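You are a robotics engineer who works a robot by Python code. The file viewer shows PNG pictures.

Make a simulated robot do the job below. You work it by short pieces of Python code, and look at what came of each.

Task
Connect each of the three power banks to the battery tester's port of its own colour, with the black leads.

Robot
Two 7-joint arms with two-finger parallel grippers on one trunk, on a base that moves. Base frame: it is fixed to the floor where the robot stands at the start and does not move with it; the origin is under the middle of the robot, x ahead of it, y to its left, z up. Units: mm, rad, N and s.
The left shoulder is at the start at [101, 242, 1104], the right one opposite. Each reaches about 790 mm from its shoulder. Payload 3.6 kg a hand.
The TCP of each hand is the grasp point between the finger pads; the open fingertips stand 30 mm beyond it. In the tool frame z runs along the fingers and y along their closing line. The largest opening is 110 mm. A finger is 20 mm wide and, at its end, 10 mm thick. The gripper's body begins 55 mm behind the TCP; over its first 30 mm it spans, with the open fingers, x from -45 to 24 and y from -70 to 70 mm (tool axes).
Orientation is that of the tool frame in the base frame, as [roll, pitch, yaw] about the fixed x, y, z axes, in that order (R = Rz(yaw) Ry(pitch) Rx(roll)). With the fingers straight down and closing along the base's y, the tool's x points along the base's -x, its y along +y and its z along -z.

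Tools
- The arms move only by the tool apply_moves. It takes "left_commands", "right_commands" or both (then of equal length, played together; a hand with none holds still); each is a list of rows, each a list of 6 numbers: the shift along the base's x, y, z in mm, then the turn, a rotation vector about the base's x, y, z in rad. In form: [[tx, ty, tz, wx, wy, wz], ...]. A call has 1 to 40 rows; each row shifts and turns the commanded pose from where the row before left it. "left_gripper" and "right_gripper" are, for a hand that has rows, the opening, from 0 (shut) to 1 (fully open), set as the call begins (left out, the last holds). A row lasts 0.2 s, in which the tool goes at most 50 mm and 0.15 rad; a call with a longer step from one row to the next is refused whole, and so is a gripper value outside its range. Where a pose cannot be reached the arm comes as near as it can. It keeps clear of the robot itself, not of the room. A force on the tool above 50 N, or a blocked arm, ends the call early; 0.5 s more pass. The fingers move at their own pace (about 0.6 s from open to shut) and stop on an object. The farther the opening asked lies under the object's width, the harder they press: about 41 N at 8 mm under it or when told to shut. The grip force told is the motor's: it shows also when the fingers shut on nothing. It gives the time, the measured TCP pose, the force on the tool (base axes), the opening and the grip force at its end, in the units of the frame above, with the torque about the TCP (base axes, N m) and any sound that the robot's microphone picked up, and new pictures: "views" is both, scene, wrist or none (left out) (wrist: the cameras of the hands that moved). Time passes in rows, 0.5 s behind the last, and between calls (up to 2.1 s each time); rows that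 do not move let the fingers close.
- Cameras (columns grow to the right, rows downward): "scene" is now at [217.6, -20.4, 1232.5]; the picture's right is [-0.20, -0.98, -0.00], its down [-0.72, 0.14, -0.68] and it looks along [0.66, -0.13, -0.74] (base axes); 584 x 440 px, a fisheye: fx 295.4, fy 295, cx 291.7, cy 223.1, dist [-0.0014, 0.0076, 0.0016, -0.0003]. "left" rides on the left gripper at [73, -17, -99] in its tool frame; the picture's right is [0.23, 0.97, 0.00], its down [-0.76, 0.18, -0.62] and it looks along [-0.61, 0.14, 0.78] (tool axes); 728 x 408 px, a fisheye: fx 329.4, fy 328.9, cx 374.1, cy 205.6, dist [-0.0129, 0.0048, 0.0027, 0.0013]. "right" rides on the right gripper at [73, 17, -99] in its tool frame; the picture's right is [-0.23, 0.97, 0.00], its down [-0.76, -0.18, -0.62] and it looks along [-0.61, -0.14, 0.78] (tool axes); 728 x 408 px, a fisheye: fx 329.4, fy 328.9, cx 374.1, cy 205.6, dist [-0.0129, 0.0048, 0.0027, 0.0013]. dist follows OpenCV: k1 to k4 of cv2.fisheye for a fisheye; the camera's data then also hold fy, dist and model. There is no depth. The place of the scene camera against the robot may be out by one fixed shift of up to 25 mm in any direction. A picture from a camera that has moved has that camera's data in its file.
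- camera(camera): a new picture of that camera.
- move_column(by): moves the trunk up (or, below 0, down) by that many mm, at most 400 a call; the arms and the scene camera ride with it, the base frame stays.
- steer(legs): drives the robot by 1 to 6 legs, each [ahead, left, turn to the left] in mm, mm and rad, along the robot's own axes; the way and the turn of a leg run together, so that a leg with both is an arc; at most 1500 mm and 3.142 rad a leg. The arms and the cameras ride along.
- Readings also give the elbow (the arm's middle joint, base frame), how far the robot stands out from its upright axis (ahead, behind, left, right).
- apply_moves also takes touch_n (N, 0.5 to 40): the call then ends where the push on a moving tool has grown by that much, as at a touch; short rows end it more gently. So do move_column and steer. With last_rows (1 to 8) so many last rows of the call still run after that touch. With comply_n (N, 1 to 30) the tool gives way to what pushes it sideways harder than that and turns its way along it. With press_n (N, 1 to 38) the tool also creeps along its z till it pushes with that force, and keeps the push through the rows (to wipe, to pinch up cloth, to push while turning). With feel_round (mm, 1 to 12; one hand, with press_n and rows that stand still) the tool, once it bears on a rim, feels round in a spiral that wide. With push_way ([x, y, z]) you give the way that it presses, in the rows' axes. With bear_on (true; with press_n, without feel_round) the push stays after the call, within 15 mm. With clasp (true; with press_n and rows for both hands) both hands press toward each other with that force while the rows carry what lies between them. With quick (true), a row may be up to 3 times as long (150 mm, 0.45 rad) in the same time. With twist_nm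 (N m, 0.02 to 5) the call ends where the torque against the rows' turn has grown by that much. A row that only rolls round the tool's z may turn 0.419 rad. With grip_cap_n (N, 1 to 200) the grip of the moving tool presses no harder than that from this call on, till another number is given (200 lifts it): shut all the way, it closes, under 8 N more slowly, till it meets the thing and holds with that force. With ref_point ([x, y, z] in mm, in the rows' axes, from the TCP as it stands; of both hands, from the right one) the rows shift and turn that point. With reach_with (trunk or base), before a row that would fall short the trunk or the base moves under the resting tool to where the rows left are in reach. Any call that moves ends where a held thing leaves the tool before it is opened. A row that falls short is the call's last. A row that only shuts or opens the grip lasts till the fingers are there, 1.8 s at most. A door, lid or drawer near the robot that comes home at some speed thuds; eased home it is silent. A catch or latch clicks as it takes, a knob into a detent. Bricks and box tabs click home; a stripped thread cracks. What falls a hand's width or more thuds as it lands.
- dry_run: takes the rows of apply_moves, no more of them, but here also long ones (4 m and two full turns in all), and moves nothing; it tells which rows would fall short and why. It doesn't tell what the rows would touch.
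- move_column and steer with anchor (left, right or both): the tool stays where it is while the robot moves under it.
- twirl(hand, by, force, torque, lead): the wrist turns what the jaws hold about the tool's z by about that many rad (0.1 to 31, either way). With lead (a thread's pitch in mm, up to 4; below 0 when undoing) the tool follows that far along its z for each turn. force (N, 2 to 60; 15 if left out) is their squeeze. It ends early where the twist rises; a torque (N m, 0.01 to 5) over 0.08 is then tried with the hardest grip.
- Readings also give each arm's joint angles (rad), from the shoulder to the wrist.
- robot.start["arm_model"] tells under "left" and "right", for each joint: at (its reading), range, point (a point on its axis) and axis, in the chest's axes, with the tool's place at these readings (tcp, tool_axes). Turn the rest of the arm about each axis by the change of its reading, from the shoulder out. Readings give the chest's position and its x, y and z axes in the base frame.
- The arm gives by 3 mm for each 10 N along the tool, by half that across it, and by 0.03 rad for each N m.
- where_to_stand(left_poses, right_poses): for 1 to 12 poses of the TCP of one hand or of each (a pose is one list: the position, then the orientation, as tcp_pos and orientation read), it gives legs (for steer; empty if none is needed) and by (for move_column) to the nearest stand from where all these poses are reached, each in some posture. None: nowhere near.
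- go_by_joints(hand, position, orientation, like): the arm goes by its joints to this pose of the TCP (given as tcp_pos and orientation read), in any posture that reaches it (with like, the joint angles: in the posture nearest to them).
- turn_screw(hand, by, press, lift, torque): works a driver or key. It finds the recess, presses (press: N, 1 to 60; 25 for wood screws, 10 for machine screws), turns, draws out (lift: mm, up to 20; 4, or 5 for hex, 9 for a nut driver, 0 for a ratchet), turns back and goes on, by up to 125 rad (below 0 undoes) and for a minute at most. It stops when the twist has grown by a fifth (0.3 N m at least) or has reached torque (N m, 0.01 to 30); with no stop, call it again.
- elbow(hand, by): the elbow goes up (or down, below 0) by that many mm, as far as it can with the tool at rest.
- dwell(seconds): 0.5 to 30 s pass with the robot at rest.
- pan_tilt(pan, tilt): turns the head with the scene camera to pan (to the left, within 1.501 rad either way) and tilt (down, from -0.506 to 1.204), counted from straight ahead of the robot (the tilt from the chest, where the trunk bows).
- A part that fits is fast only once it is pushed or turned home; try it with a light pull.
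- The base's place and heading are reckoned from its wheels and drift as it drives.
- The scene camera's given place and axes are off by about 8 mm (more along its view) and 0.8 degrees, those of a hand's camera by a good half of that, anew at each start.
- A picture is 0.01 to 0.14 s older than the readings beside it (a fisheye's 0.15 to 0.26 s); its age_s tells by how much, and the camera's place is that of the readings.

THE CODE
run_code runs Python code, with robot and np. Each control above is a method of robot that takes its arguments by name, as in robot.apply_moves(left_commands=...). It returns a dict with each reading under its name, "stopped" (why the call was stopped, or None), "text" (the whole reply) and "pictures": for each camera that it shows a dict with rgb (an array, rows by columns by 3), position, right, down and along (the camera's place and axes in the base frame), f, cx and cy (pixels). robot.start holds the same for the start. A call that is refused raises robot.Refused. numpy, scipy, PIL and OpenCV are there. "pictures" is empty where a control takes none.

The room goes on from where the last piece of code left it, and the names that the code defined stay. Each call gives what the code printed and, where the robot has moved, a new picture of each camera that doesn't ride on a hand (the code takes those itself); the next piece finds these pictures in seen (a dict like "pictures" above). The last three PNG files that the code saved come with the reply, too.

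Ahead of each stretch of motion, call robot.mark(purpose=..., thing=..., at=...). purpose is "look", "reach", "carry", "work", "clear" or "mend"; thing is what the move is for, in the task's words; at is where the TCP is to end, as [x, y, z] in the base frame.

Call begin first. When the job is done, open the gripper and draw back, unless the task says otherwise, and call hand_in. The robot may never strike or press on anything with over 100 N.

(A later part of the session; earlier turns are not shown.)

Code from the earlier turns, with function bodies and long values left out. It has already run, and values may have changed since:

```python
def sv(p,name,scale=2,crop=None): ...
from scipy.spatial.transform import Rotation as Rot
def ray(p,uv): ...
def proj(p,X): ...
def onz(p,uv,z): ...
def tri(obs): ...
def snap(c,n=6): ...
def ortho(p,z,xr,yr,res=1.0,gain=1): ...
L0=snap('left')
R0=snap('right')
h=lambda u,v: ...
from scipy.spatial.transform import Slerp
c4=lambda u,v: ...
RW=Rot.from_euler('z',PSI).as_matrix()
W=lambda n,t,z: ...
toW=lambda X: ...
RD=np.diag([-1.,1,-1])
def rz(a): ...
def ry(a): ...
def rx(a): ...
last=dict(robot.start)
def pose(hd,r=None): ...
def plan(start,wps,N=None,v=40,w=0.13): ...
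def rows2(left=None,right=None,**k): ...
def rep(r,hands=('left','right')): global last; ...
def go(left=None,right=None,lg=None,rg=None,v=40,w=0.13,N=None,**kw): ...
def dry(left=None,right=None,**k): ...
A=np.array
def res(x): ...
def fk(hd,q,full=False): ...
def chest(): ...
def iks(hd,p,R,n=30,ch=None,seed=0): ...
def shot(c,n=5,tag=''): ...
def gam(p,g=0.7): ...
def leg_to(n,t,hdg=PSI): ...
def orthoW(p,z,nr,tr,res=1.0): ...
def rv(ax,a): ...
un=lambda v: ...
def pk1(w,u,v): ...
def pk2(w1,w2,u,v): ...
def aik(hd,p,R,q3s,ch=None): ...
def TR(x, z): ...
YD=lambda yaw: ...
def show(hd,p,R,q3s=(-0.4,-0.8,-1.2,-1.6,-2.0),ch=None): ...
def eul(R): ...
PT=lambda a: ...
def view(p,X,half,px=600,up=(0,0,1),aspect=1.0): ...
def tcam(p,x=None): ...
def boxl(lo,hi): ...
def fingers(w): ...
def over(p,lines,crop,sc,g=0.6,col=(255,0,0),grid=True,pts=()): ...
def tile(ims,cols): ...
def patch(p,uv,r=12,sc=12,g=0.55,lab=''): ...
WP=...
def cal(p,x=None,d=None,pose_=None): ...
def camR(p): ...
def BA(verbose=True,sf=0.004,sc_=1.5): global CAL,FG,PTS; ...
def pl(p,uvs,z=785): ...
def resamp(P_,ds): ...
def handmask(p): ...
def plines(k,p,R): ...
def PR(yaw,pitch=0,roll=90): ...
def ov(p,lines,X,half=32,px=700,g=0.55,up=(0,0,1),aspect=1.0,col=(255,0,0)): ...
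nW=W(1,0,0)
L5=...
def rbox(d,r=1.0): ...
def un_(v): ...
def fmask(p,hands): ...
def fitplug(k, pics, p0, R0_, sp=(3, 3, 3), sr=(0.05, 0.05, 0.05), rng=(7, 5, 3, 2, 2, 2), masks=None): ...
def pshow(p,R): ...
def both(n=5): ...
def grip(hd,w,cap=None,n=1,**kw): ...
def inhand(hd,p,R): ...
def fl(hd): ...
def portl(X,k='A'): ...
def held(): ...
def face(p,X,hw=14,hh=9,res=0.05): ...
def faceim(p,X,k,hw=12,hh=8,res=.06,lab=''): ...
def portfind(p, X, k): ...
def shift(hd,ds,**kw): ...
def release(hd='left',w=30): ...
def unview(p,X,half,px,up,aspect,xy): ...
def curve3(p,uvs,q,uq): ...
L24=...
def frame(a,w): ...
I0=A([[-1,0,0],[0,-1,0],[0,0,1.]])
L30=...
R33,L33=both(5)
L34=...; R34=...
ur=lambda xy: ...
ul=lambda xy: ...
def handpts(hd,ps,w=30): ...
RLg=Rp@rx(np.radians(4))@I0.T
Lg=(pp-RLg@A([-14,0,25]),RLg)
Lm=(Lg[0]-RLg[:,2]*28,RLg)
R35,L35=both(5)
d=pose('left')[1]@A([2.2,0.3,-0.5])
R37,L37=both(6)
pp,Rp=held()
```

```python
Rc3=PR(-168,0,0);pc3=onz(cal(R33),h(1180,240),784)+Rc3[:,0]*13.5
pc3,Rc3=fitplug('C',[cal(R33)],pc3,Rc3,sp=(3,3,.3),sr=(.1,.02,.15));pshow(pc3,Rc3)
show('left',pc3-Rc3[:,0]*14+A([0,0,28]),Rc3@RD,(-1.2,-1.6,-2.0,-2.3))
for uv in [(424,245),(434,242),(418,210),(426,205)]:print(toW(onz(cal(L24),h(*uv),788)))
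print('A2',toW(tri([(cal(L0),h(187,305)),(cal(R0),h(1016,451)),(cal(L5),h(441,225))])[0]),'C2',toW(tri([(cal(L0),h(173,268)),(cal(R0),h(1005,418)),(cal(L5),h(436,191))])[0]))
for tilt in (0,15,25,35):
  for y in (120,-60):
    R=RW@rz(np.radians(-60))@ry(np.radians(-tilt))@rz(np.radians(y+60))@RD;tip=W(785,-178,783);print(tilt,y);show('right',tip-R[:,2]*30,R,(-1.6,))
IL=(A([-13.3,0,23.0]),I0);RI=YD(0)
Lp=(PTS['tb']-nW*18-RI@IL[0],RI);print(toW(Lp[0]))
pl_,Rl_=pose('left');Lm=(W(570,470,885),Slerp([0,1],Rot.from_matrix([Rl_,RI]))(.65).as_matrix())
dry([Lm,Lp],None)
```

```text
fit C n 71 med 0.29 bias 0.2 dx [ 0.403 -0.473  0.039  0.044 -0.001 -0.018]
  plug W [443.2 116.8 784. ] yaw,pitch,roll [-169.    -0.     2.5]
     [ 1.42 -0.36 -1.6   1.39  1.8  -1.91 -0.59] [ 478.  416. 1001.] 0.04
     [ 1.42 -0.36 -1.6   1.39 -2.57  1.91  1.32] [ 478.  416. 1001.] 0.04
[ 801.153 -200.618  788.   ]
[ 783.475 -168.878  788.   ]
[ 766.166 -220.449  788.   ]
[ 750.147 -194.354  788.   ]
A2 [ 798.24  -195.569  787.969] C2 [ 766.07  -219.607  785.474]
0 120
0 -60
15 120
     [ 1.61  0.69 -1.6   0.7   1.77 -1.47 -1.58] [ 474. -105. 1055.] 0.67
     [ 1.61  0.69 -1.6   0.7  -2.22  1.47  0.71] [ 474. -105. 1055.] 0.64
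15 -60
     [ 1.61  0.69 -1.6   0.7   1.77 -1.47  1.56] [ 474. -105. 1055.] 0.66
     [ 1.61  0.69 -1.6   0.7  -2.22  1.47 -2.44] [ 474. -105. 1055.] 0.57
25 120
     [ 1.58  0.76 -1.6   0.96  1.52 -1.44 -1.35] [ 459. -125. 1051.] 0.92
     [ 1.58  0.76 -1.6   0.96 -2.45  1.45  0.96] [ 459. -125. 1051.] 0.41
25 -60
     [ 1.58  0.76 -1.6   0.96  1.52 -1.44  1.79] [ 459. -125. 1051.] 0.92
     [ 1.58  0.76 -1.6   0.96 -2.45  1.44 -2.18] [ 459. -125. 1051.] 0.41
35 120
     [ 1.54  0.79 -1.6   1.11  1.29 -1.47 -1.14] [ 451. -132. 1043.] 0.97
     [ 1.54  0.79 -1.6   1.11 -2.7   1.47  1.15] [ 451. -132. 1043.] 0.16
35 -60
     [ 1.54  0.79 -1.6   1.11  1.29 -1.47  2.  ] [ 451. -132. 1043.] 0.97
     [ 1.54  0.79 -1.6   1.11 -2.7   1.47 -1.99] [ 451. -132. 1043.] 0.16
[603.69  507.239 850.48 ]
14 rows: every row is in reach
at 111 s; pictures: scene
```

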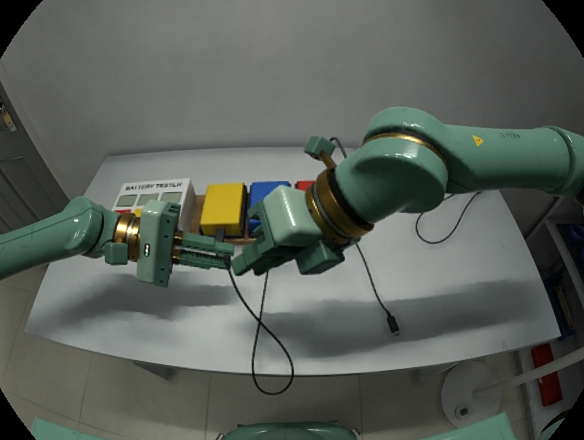

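```python
R2g=RW@rz(np.radians(-60))@ry(np.radians(-12))@rz(np.pi)@RD
Rw=[(W(530,220,985),RW@rx(.45)@rz(np.radians(-180))@RD),(W(783,-172,783+55)-R2g[:,2]*30,R2g)]
t=robot.dry_run(**rows2([Lm,Lp],Rw))['text'];print(t)
if 'every row' in t:
    robot.mark(purpose='carry',thing="second black lead to the tester's blue port",at=Lp[0].tolist())
    r=go([Lm,Lp],Rw)
    R38,L38=both(6);sv(gam(L38),'b.png',2);sv(gam(R38),'a.png',2);pp,Rp=held();pshow(pp,Rp);print(toW(PTS['tb']),last['chest position'])
    tile([ov(cal(L38),ls,pp+Rp[:,0]*10,half=16,aspect=.9,g=.55) for ls in ([],plines('C',pp,Rp)+portl(PTS['tb'],'C'))],2).save('c.png')
```

```text
every row is in reach
t 115.2 stopped: None
left W [603.7 506.4 850.8] rpy [0.003 0.002 0.001] F [-0.1 -0.8 -0.3] M [-0.01 -0.02 -0.02] w 11.8 g 41.0 
   q [1.972, 0.731, -2.004, 1.909, 2.014, -1.463, 1.564] elb [ 462.  741. 1138.]
right W [ 778.2 -165.3  866.5] rpy [0.002 0.209 2.102] F [-0.4 -0.6  0.1] M [ 0.02 -0.01  0.01] w 19.9 g 0.1 
   q [1.834, 0.703, -1.927, 0.761, -1.939, 1.511, 0.677] elb [ 474. -115. 1107.]
  > left joints allow a turn about the tool's z of: [4.712, -1.745]
  > right joints allow a turn about the tool's z of: [2.269, -3.665]
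  plug W [616.9 506.5 827.8] yaw,pitch,roll [   0.1    0.1 -179.9]
[634.99  507.239 827.48 ] [298.6, 215.3, 1109.6]
at 115 s; pictures: scene, b.png, a.png, c.png
```

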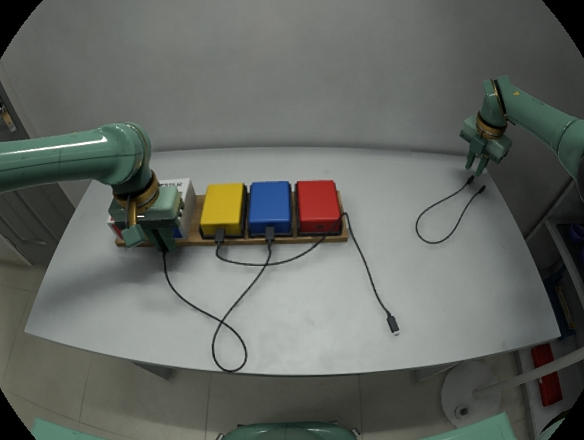

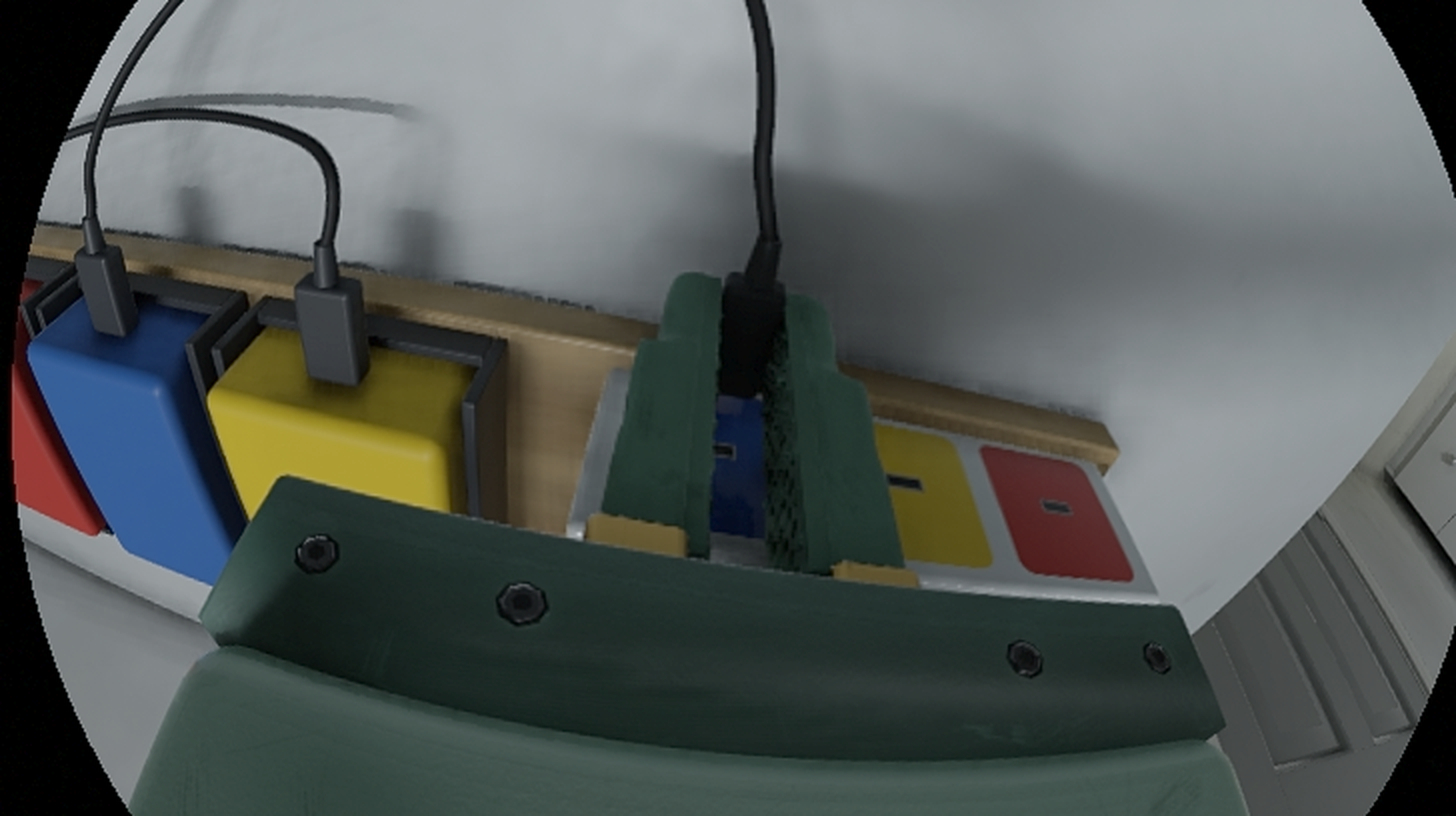

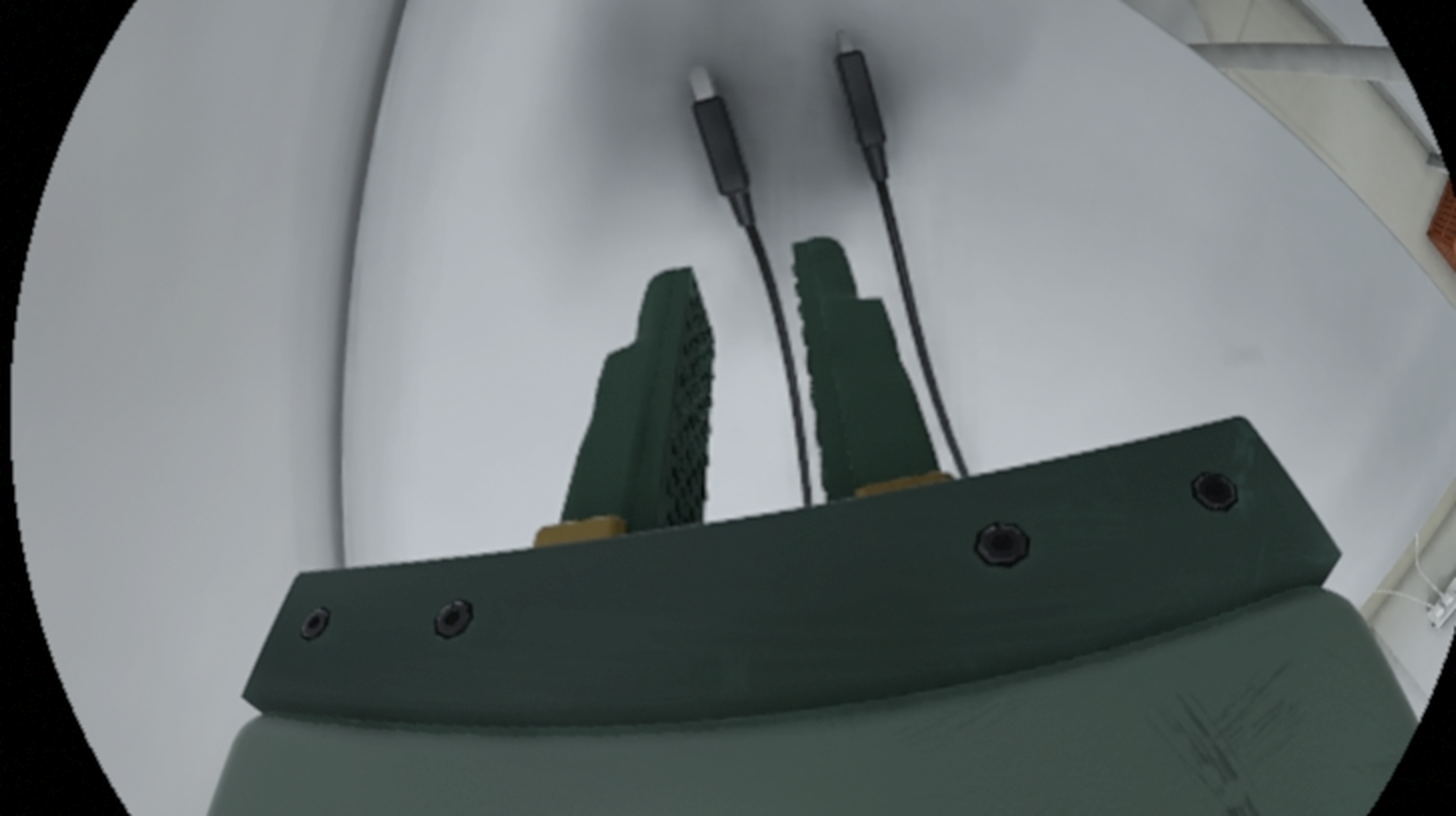

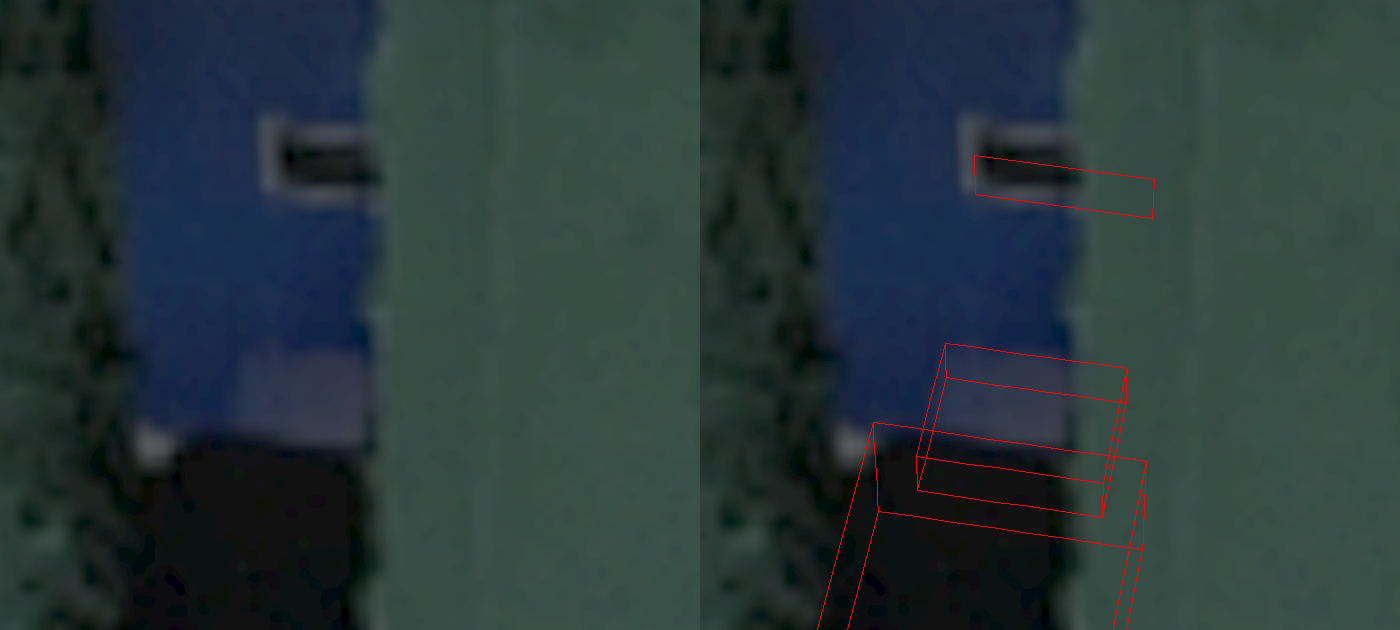

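```python
for k in ('tr',):WP[k].append((L38,portfind(L38,PTS[k],'C')))
WP['pr'].append((L30,portfind(L30,PTS['pr'],'A')))
robot.mark(purpose='work',thing="USB-C plug into the tester's blue port",at=W(622,507,851).tolist())
r=shift('left',[(4,.4,.2),(3,.3,.2),(2,0,0)]+[(1.5,0,0)]*5,touch_n=5)
L39=shot('left',8);pp,Rp=held();pshow(pp,Rp)
tile([ov(cal(L39),ls,PTS['tb']-nW*4,half=16,aspect=.8,g=.5) for ls in ([],plines('C',pp,Rp)+portl(PTS['tb'],'C'))],2).save('c.png')
```

```text
t 117.3 stopped: stopped in row 8 (left hand): the force on the tool changed by as much as was asked; the commanded pose now lies on the row's line, as far along as the tool got
left W [616.6 506.  850.4] rpy [-0.001  0.002  0.001] F [0.1 0.7 1.9] M [ 0.01 -0.06  0.01] w 11.8 g 41.4 
   q [1.963, 0.714, -1.991, 1.85, 2.032, -1.468, 1.525] elb [ 467.  738. 1135.]
  > left joints allow a turn about the tool's z of: [4.712, -1.745]
  > stopped in row 8 (left hand): the force on the tool changed by as much as was asked; the commanded pose now lies on the row's line, as far along as the tool got
  plug W [629.9 506.  827.4] yaw,pitch,roll [  0.1   0.1 180. ]
at 117 s; pictures: scene, c.png
```

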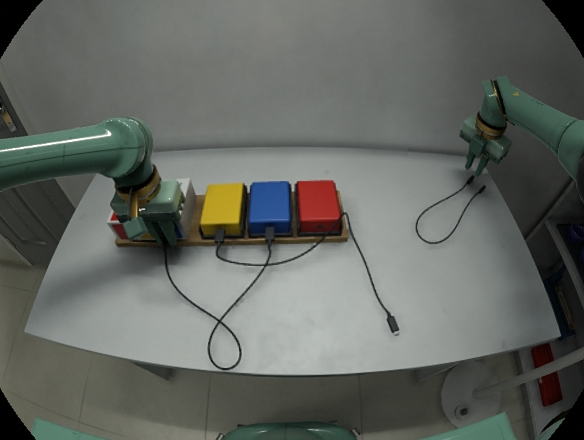

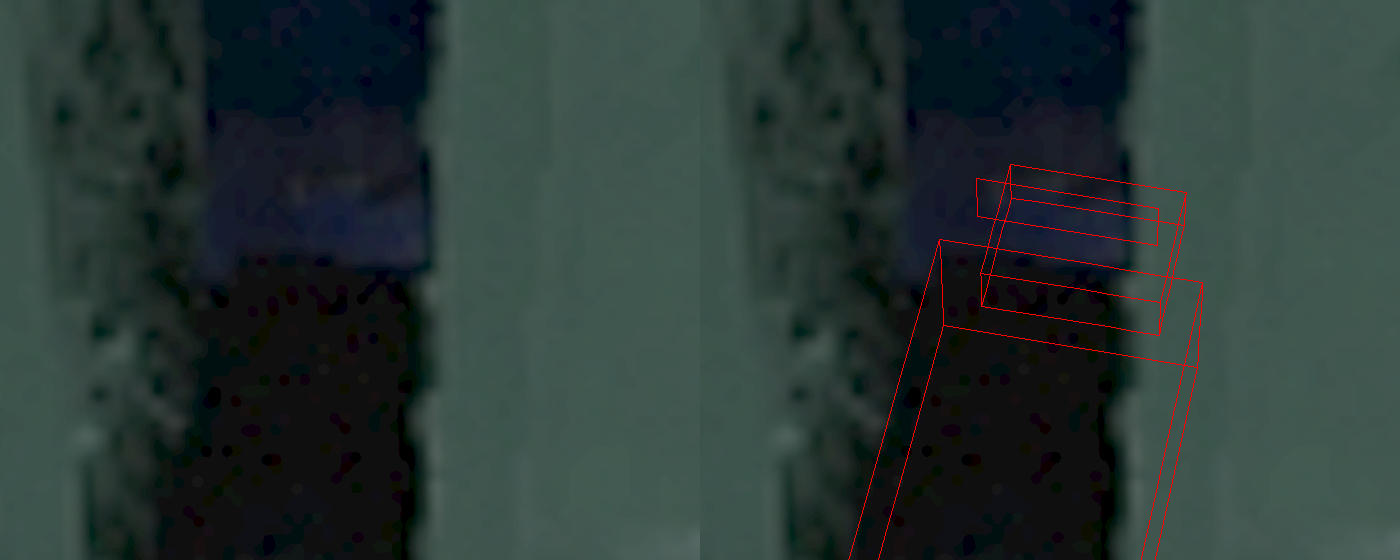

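```python
r=shift('left',[(2,.1,.3)]*2+[(2,0,0)]*4+[(1.5,0,0)]+[(0,0,0)]*2,touch_n=20)
L40=shot('left',8);pp,Rp=held();pshow(pp,Rp)
tile([ov(cal(L40),ls,PTS['tb']-nW*4,half=16,aspect=.8,g=.5) for ls in ([],plines('C',pp,Rp)+portl(PTS['tb'],'C'))],2).save('c.png')
print(portfind(L40,PTS['tr'],'C')-proj(cal(L40),PTS['tr']),portfind(L38,PTS['tr'],'C')-proj(cal(L38),PTS['tr']))
```

```text
t 119.3 stopped: None
left W [621.8 506.8 851. ] rpy [-0.006  0.018 -0.003] F [-17.9  -2.8   0.7] M [-0.11  0.38 -0.08] w 11.8 g 40.8 
   q [1.953, 0.7, -1.983, 1.803, 2.065, -1.478, 1.485] elb [ 470.  733. 1130.]
  > left joints allow a turn about the tool's z of: [4.712, -1.745]
  > heard: snap
  plug W [634.7 506.6 827.8] yaw,pitch,roll [ -0.1   1.  179.7]
[-0.804 -0.141] [0.09  1.886]
at 119 s; pictures: scene, c.png
```

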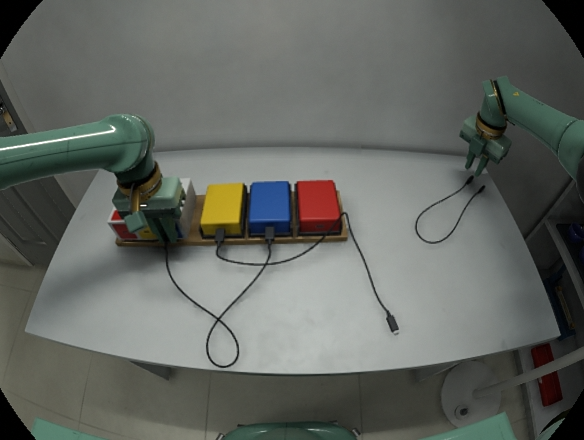

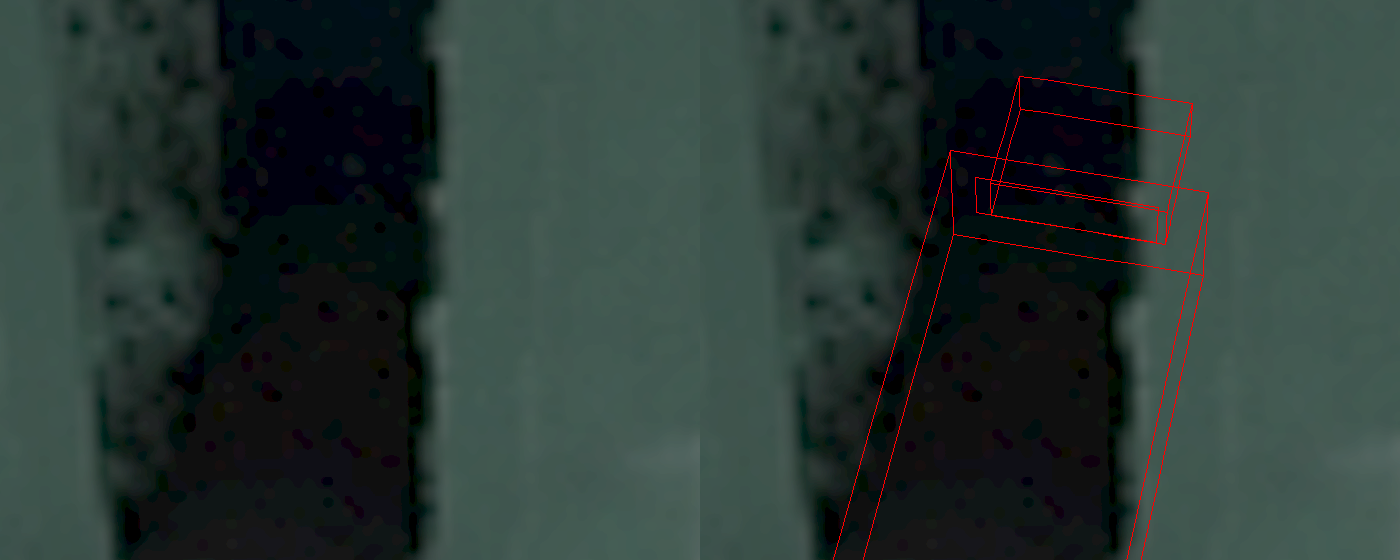

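```python
r=shift('left',[(-3,-.3,0),(-3,-.3,0),(-2,-.2,0),(-1.7,0,0)]+[(0,0,0)]*3)
Rc3=PR(-169,0,0);g3=pc3-Rc3[:,0]*14;RG3=Rc3@RD
up=(W(612,507,890),YD(0))
for tilt in (0,8):
    Rg=RW@rx(-np.radians(tilt))@RW.T@RG3
    print(tilt,robot.dry_run(left_commands=plan(pose('left'),[up,(W(540,330,930),YD(np.radians(-85))),(g3-Rg[:,2]*65,Rg),(g3-Rg[:,2]*28,Rg)],w=.149).tolist())['text'])
```

```text
t 120.8 stopped: None
left W [621.3 506.7 850.6] rpy [-0.005 -0.004  0.   ] F [ 4.3 -0.8 -1.2] M [-0.02 -0.07 -0.04] w 11.8 g 40.6 
   q [1.958, 0.71, -1.986, 1.836, 2.03, -1.466, 1.513] elb [ 468.  734. 1133.]
  > left joints allow a turn about the tool's z of: [4.712, -1.745]
0 every row is in reach
8 every row is in reach
at 121 s; pictures: scene
```

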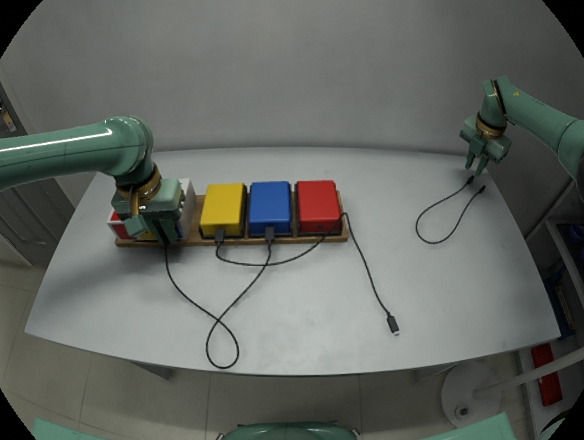

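```python
robot.mark(purpose='clear',thing="USB-C plug in the tester's blue port",at=up[0].tolist())
rep(robot.apply_moves(left_commands=[[*W(1.2,0,0),0,0,0],[0]*6],left_gripper=28/110),['left'])
robot.mark(purpose='reach',thing='first black lead, USB-C plug',at=(g3+A([0,0,28])).tolist())
r=go([up,(W(540,330,930),YD(np.radians(-85))),(g3+A([0,0,55]),RG3)],None,w=.149)
L41=shot('left',6);sv(gam(L41),'b.png',2)
pp,Rp=fitplug('C',[cal(L41)],pc3,Rc3,sp=(3,3,.3),sr=(.1,.02,.15),rng=(9,7,5,3,2,2));pshow(pp,Rp);print(inhand('left',pp,Rp))
tile([ov(cal(L41),plines('C',pp,Rp)*k,pp-Rp[:,0]*14,half=28,aspect=.7,up=Rp[:,1]) for k in (0,1)],2).save('c.png')
```

```text
t 121.5 stopped: None
left W [620.9 506.8 851. ] rpy [-0.005 -0.004  0.   ] F [ 0.7 -0.2  0.2] M [ 0.03 -0.01 -0.02] w 27.6 g 0.0 
   q [1.958, 0.71, -1.984, 1.834, 2.033, -1.468, 1.513] elb [ 468.  734. 1133.]
  > left joints allow a turn about the tool's z of: [4.712, -1.745]
t 127.4 stopped: None
left W [454.7 118.4 840.4] rpy [ 0.002 -0.001 -2.95 ] F [0.2 0.4 0.9] M [-0.01 -0.01  0.  ] w 27.6 g 0.1 
   q [1.545, -0.387, -1.613, 1.382, 1.951, -1.923, -0.559] elb [ 485.  406. 1033.]
  > left joints allow a turn about the tool's z of: [2.443, -3.665]
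fit C n 84 med 0.41 bias 0.41 dx [ 2.187  1.311  0.12  -0.124  0.001 -0.011]
  plug W [441.3 115.1 784.2] yaw,pitch,roll [-169.7    0.    -7.1]
(array([-13.77 ,   0.603,  56.255]), array([[-1.   , -0.011, -0.002],
       [-0.011,  0.992,  0.125],
       [ 0.001,  0.125, -0.992]]))
at 127 s; pictures: scene, b.png, c.png
```

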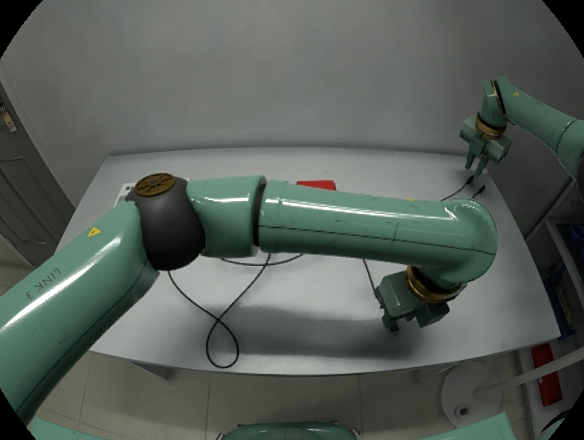

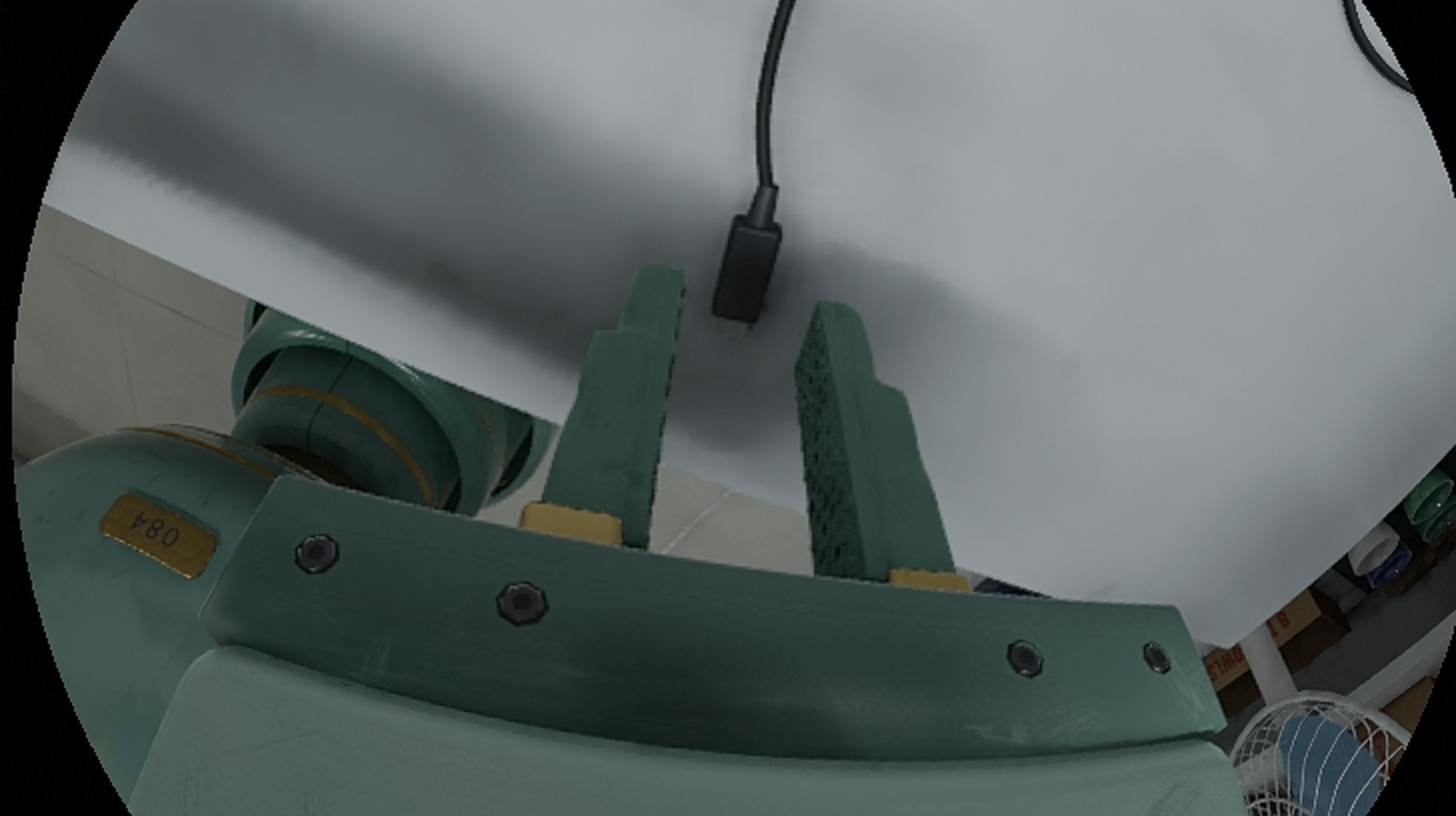

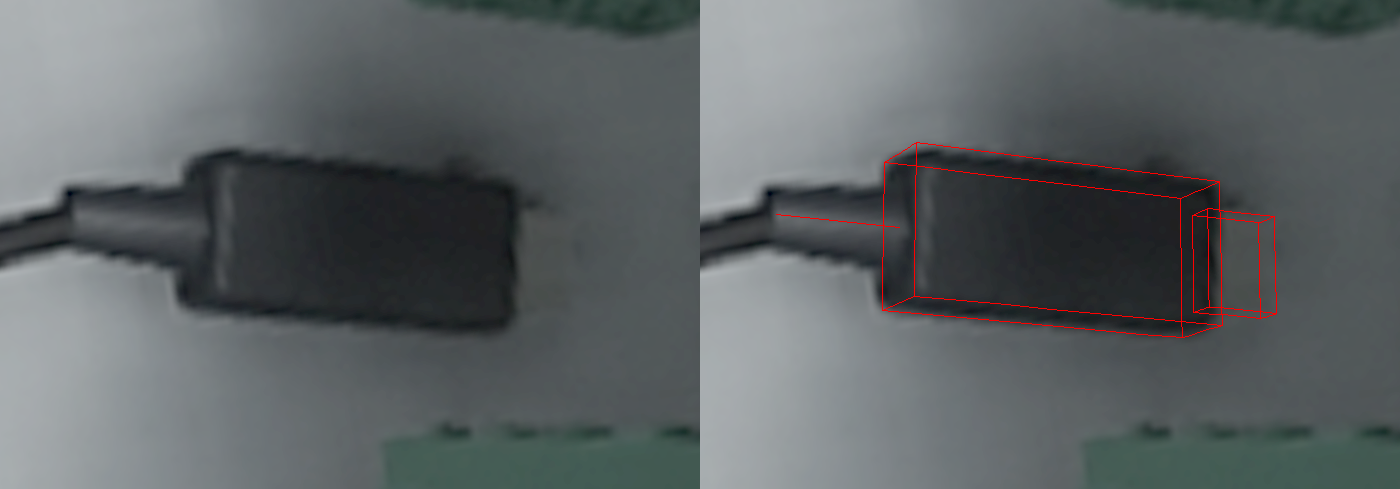

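```python
r=shift('left',[(0,0,-5)]*5+[(0,0,-2)]+[(0,0,-1)]*4,touch_n=2.5)
L42=shot('left',4)
```

```text
t 130.1 stopped: stopped in row 10 (left hand): the force on the tool changed by as much as was asked; the commanded pose now lies on the row's line, as far along as the tool got
left W [458.4 119.4 808.8] rpy [ 0.002 -0.002 -2.948] F [ 0.  -0.3  1.7] M [ 0.04 -0.01  0.01] w 27.9 g 0.4 
   q [1.478, -0.386, -1.649, 1.347, 1.871, -1.878, -0.606] elb [ 481.  408. 1012.]
  > left joints allow a turn about the tool's z of: [2.443, -3.665]
  > stopped in row 10 (left hand): the force on the tool changed by as much as was asked; the commanded pose now lies on the row's line, as far along as the tool got
at 130 s; pictures: scene
```

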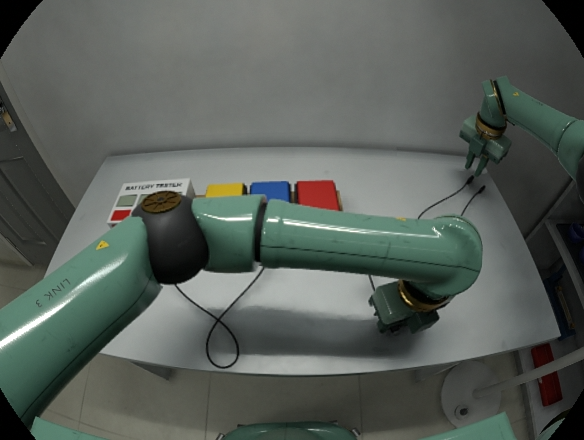

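```python
p0=pp.copy();p0[2]=782.3
pp,Rp=fitplug('C',[cal(L42)],p0,PR(-169.7,0,0),sp=(3,3,.3),sr=(.02,.01,.15),rng=(9,7,5,3,2,2));pshow(pp,Rp);print(inhand('left',pp,Rp))
tile([ov(cal(L42),plines('C',pp,Rp)*k,pp-Rp[:,0]*14,half=28,aspect=.7,up=Rp[:,1]) for k in (0,1)],2).save('c.png')
```

```text
fit C n 64 med 0.3 bias 0.29 dx [-2.597 -0.1    0.076 -0.004 -0.001 -0.002]
  plug W [443.8 115.7 782.4] yaw,pitch,roll [-169.8   -0.    -0.3]
(array([-14.986,   0.858,  26.456]), array([[-1.   , -0.016, -0.002],
       [-0.016,  1.   ,  0.006],
       [ 0.001,  0.006, -1.   ]]))
at 130 s; pictures: c.png
```

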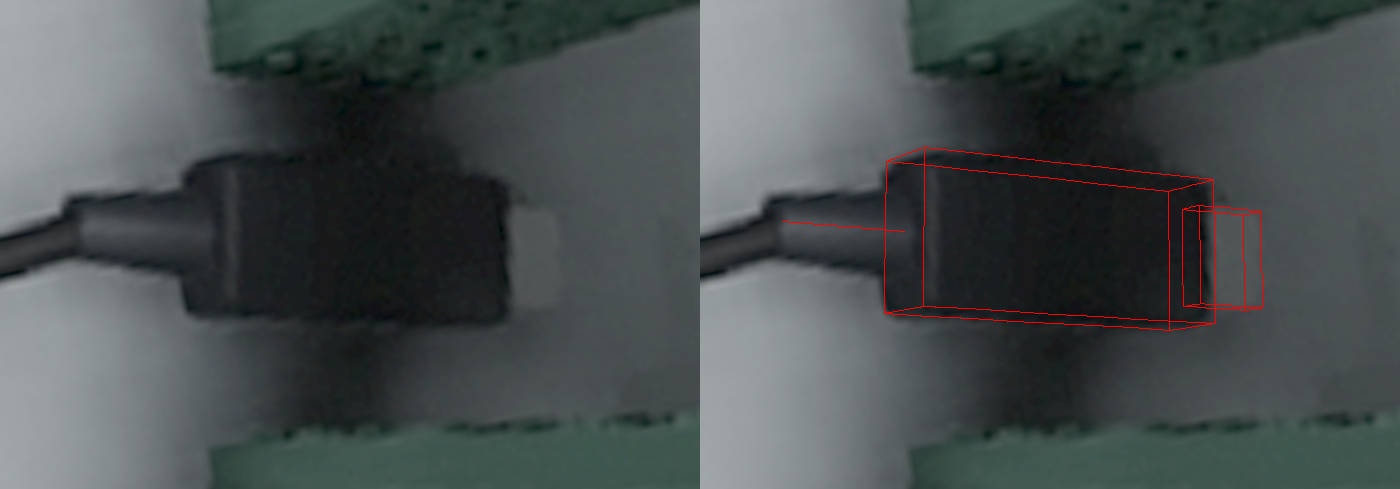

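```python
r=grip('left',0,n=4)
L43=shot('left',4)
IL=(A([-15,0,26.5]),I0)
Lp=(PTS['ty']-nW*18-YD(0)@IL[0],YD(0))
Lw=[(W(460,130,870),YD(np.radians(-160))),(W(470,300,925),YD(np.radians(-90))),(W(505,490,915),YD(np.radians(-15)))]
t=robot.dry_run(left_commands=plan(pose('left'),Lw+[Lp],w=.149).tolist())['text'];print(t)
if 'every row' in t and 10.5<last['left_width']<13.5:
    robot.mark(purpose='carry',thing="first black lead to the tester's yellow port",at=Lp[0].tolist())
    r=go(Lw,None,w=.149)
    L44=shot('left',6);sv(gam(L44),'b.png',2);sv(gam(snap('scene',3)),'a.png',4,(70,150,410,390));pp,Rp=held()
    tile([ov(cal(L44),plines('C',pp,Rp)*k,pp-Rp[:,0]*14,half=28,aspect=.7,up=Rp[:,1]) for k in (0,1)],2).save('c.png')
```

```text
t 131.8 stopped: None
left W [458.5 119.8 808.9] rpy [ 0.002 -0.003 -2.949] F [ 0.3 -1.5  0.3] M [-0.01  0.02 -0.02] w 11.6 g 41.4 
   q [1.478, -0.384, -1.649, 1.349, 1.873, -1.876, -0.606] elb [ 478.  409. 1014.]
  > left joints allow a turn about the tool's z of: [2.443, -3.665]
every row is in reach
t 137.4 stopped: None
left W [503.4 492.9 916.4] rpy [ 0.001  0.008 -0.267] F [-0.6 -1.3  1.3] M [-0.01 -0.02  0.02] w 11.6 g 41.3 
   q [2.185, 0.819, -2.002, 2.318, 2.128, -1.541, 1.607] elb [ 435.  762. 1184.]
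  > left joints allow a turn about the tool's z of: [5.411, -1.745]
at 137 s; pictures: scene, b.png, a.png, c.png
```

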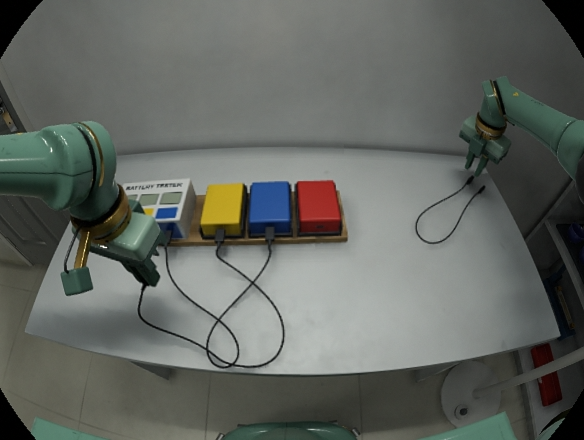

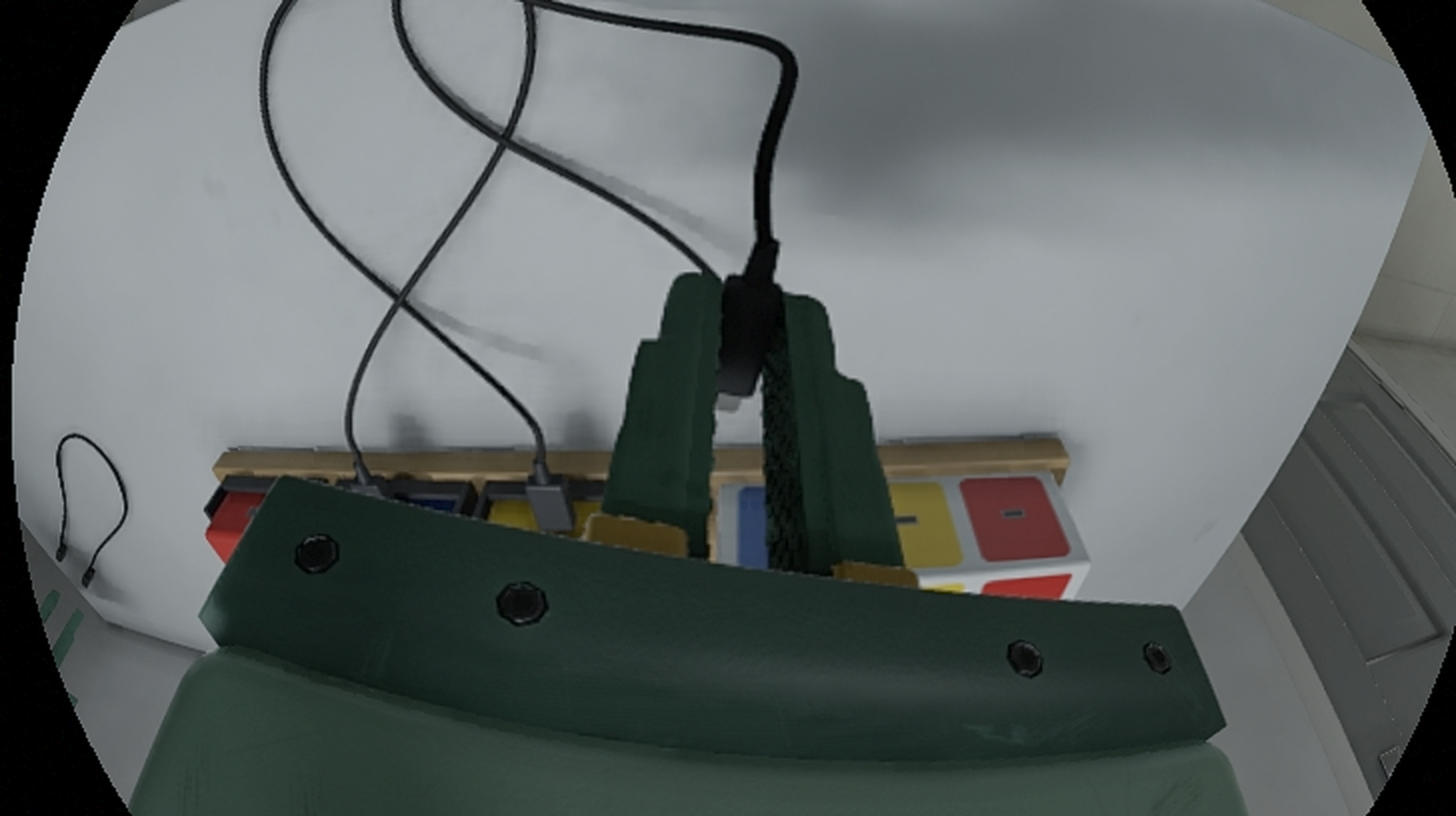

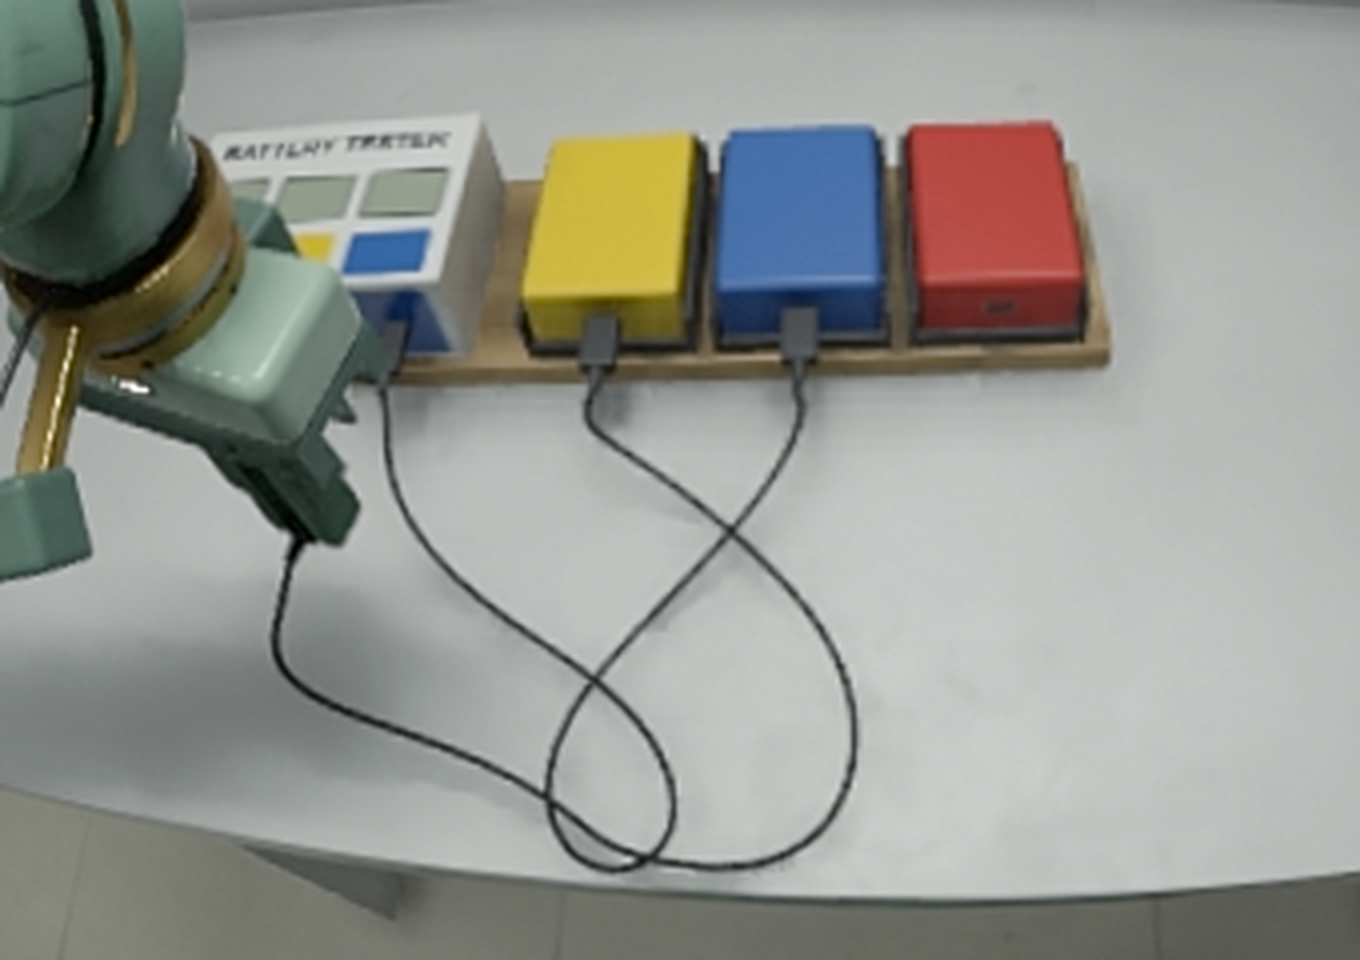

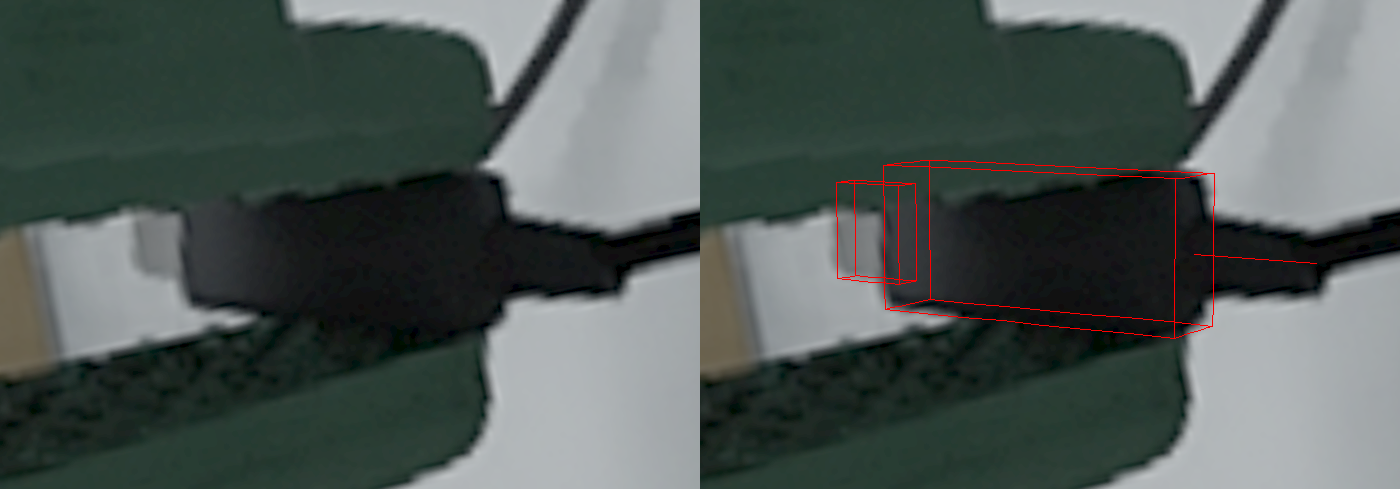

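```python
IL=(A([-15.3,0,26.3]),I0)
Lp=(PTS['ty']-nW*18-YD(0)@IL[0],YD(0))
r=go([(W(570,555,868),YD(0)),Lp],None,v=30)
L45=shot('left',8);pp,Rp=held();pshow(pp,Rp);print(toW(PTS['ty']))
sv(gam(L45),'b.png',2)
tile([ov(cal(L45),ls,pp+Rp[:,0]*10,half=16,aspect=.9,g=.55) for ls in ([],plines('C',pp,Rp)+portl(PTS['ty'],'C'))],2).save('c.png')
```

```text
t 139.2 stopped: None
left W [600.6 554.9 851.4] rpy [ 0.003 -0.004 -0.001] F [0.1 0.5 0. ] M [0.01 0.05 0.03] w 11.6 g 41.0 
   q [1.995, 0.864, -2.039, 1.932, 1.997, -1.459, 1.454] elb [ 431.  775. 1139.]
  > left joints allow a turn about the tool's z of: [4.538, -1.745]
  plug W [616.  554.9 825.2] yaw,pitch,roll [  -0.    -0.2 -179.9]
[635.22  556.958 827.76 ]
at 139 s; pictures: scene, b.png, c.png
```

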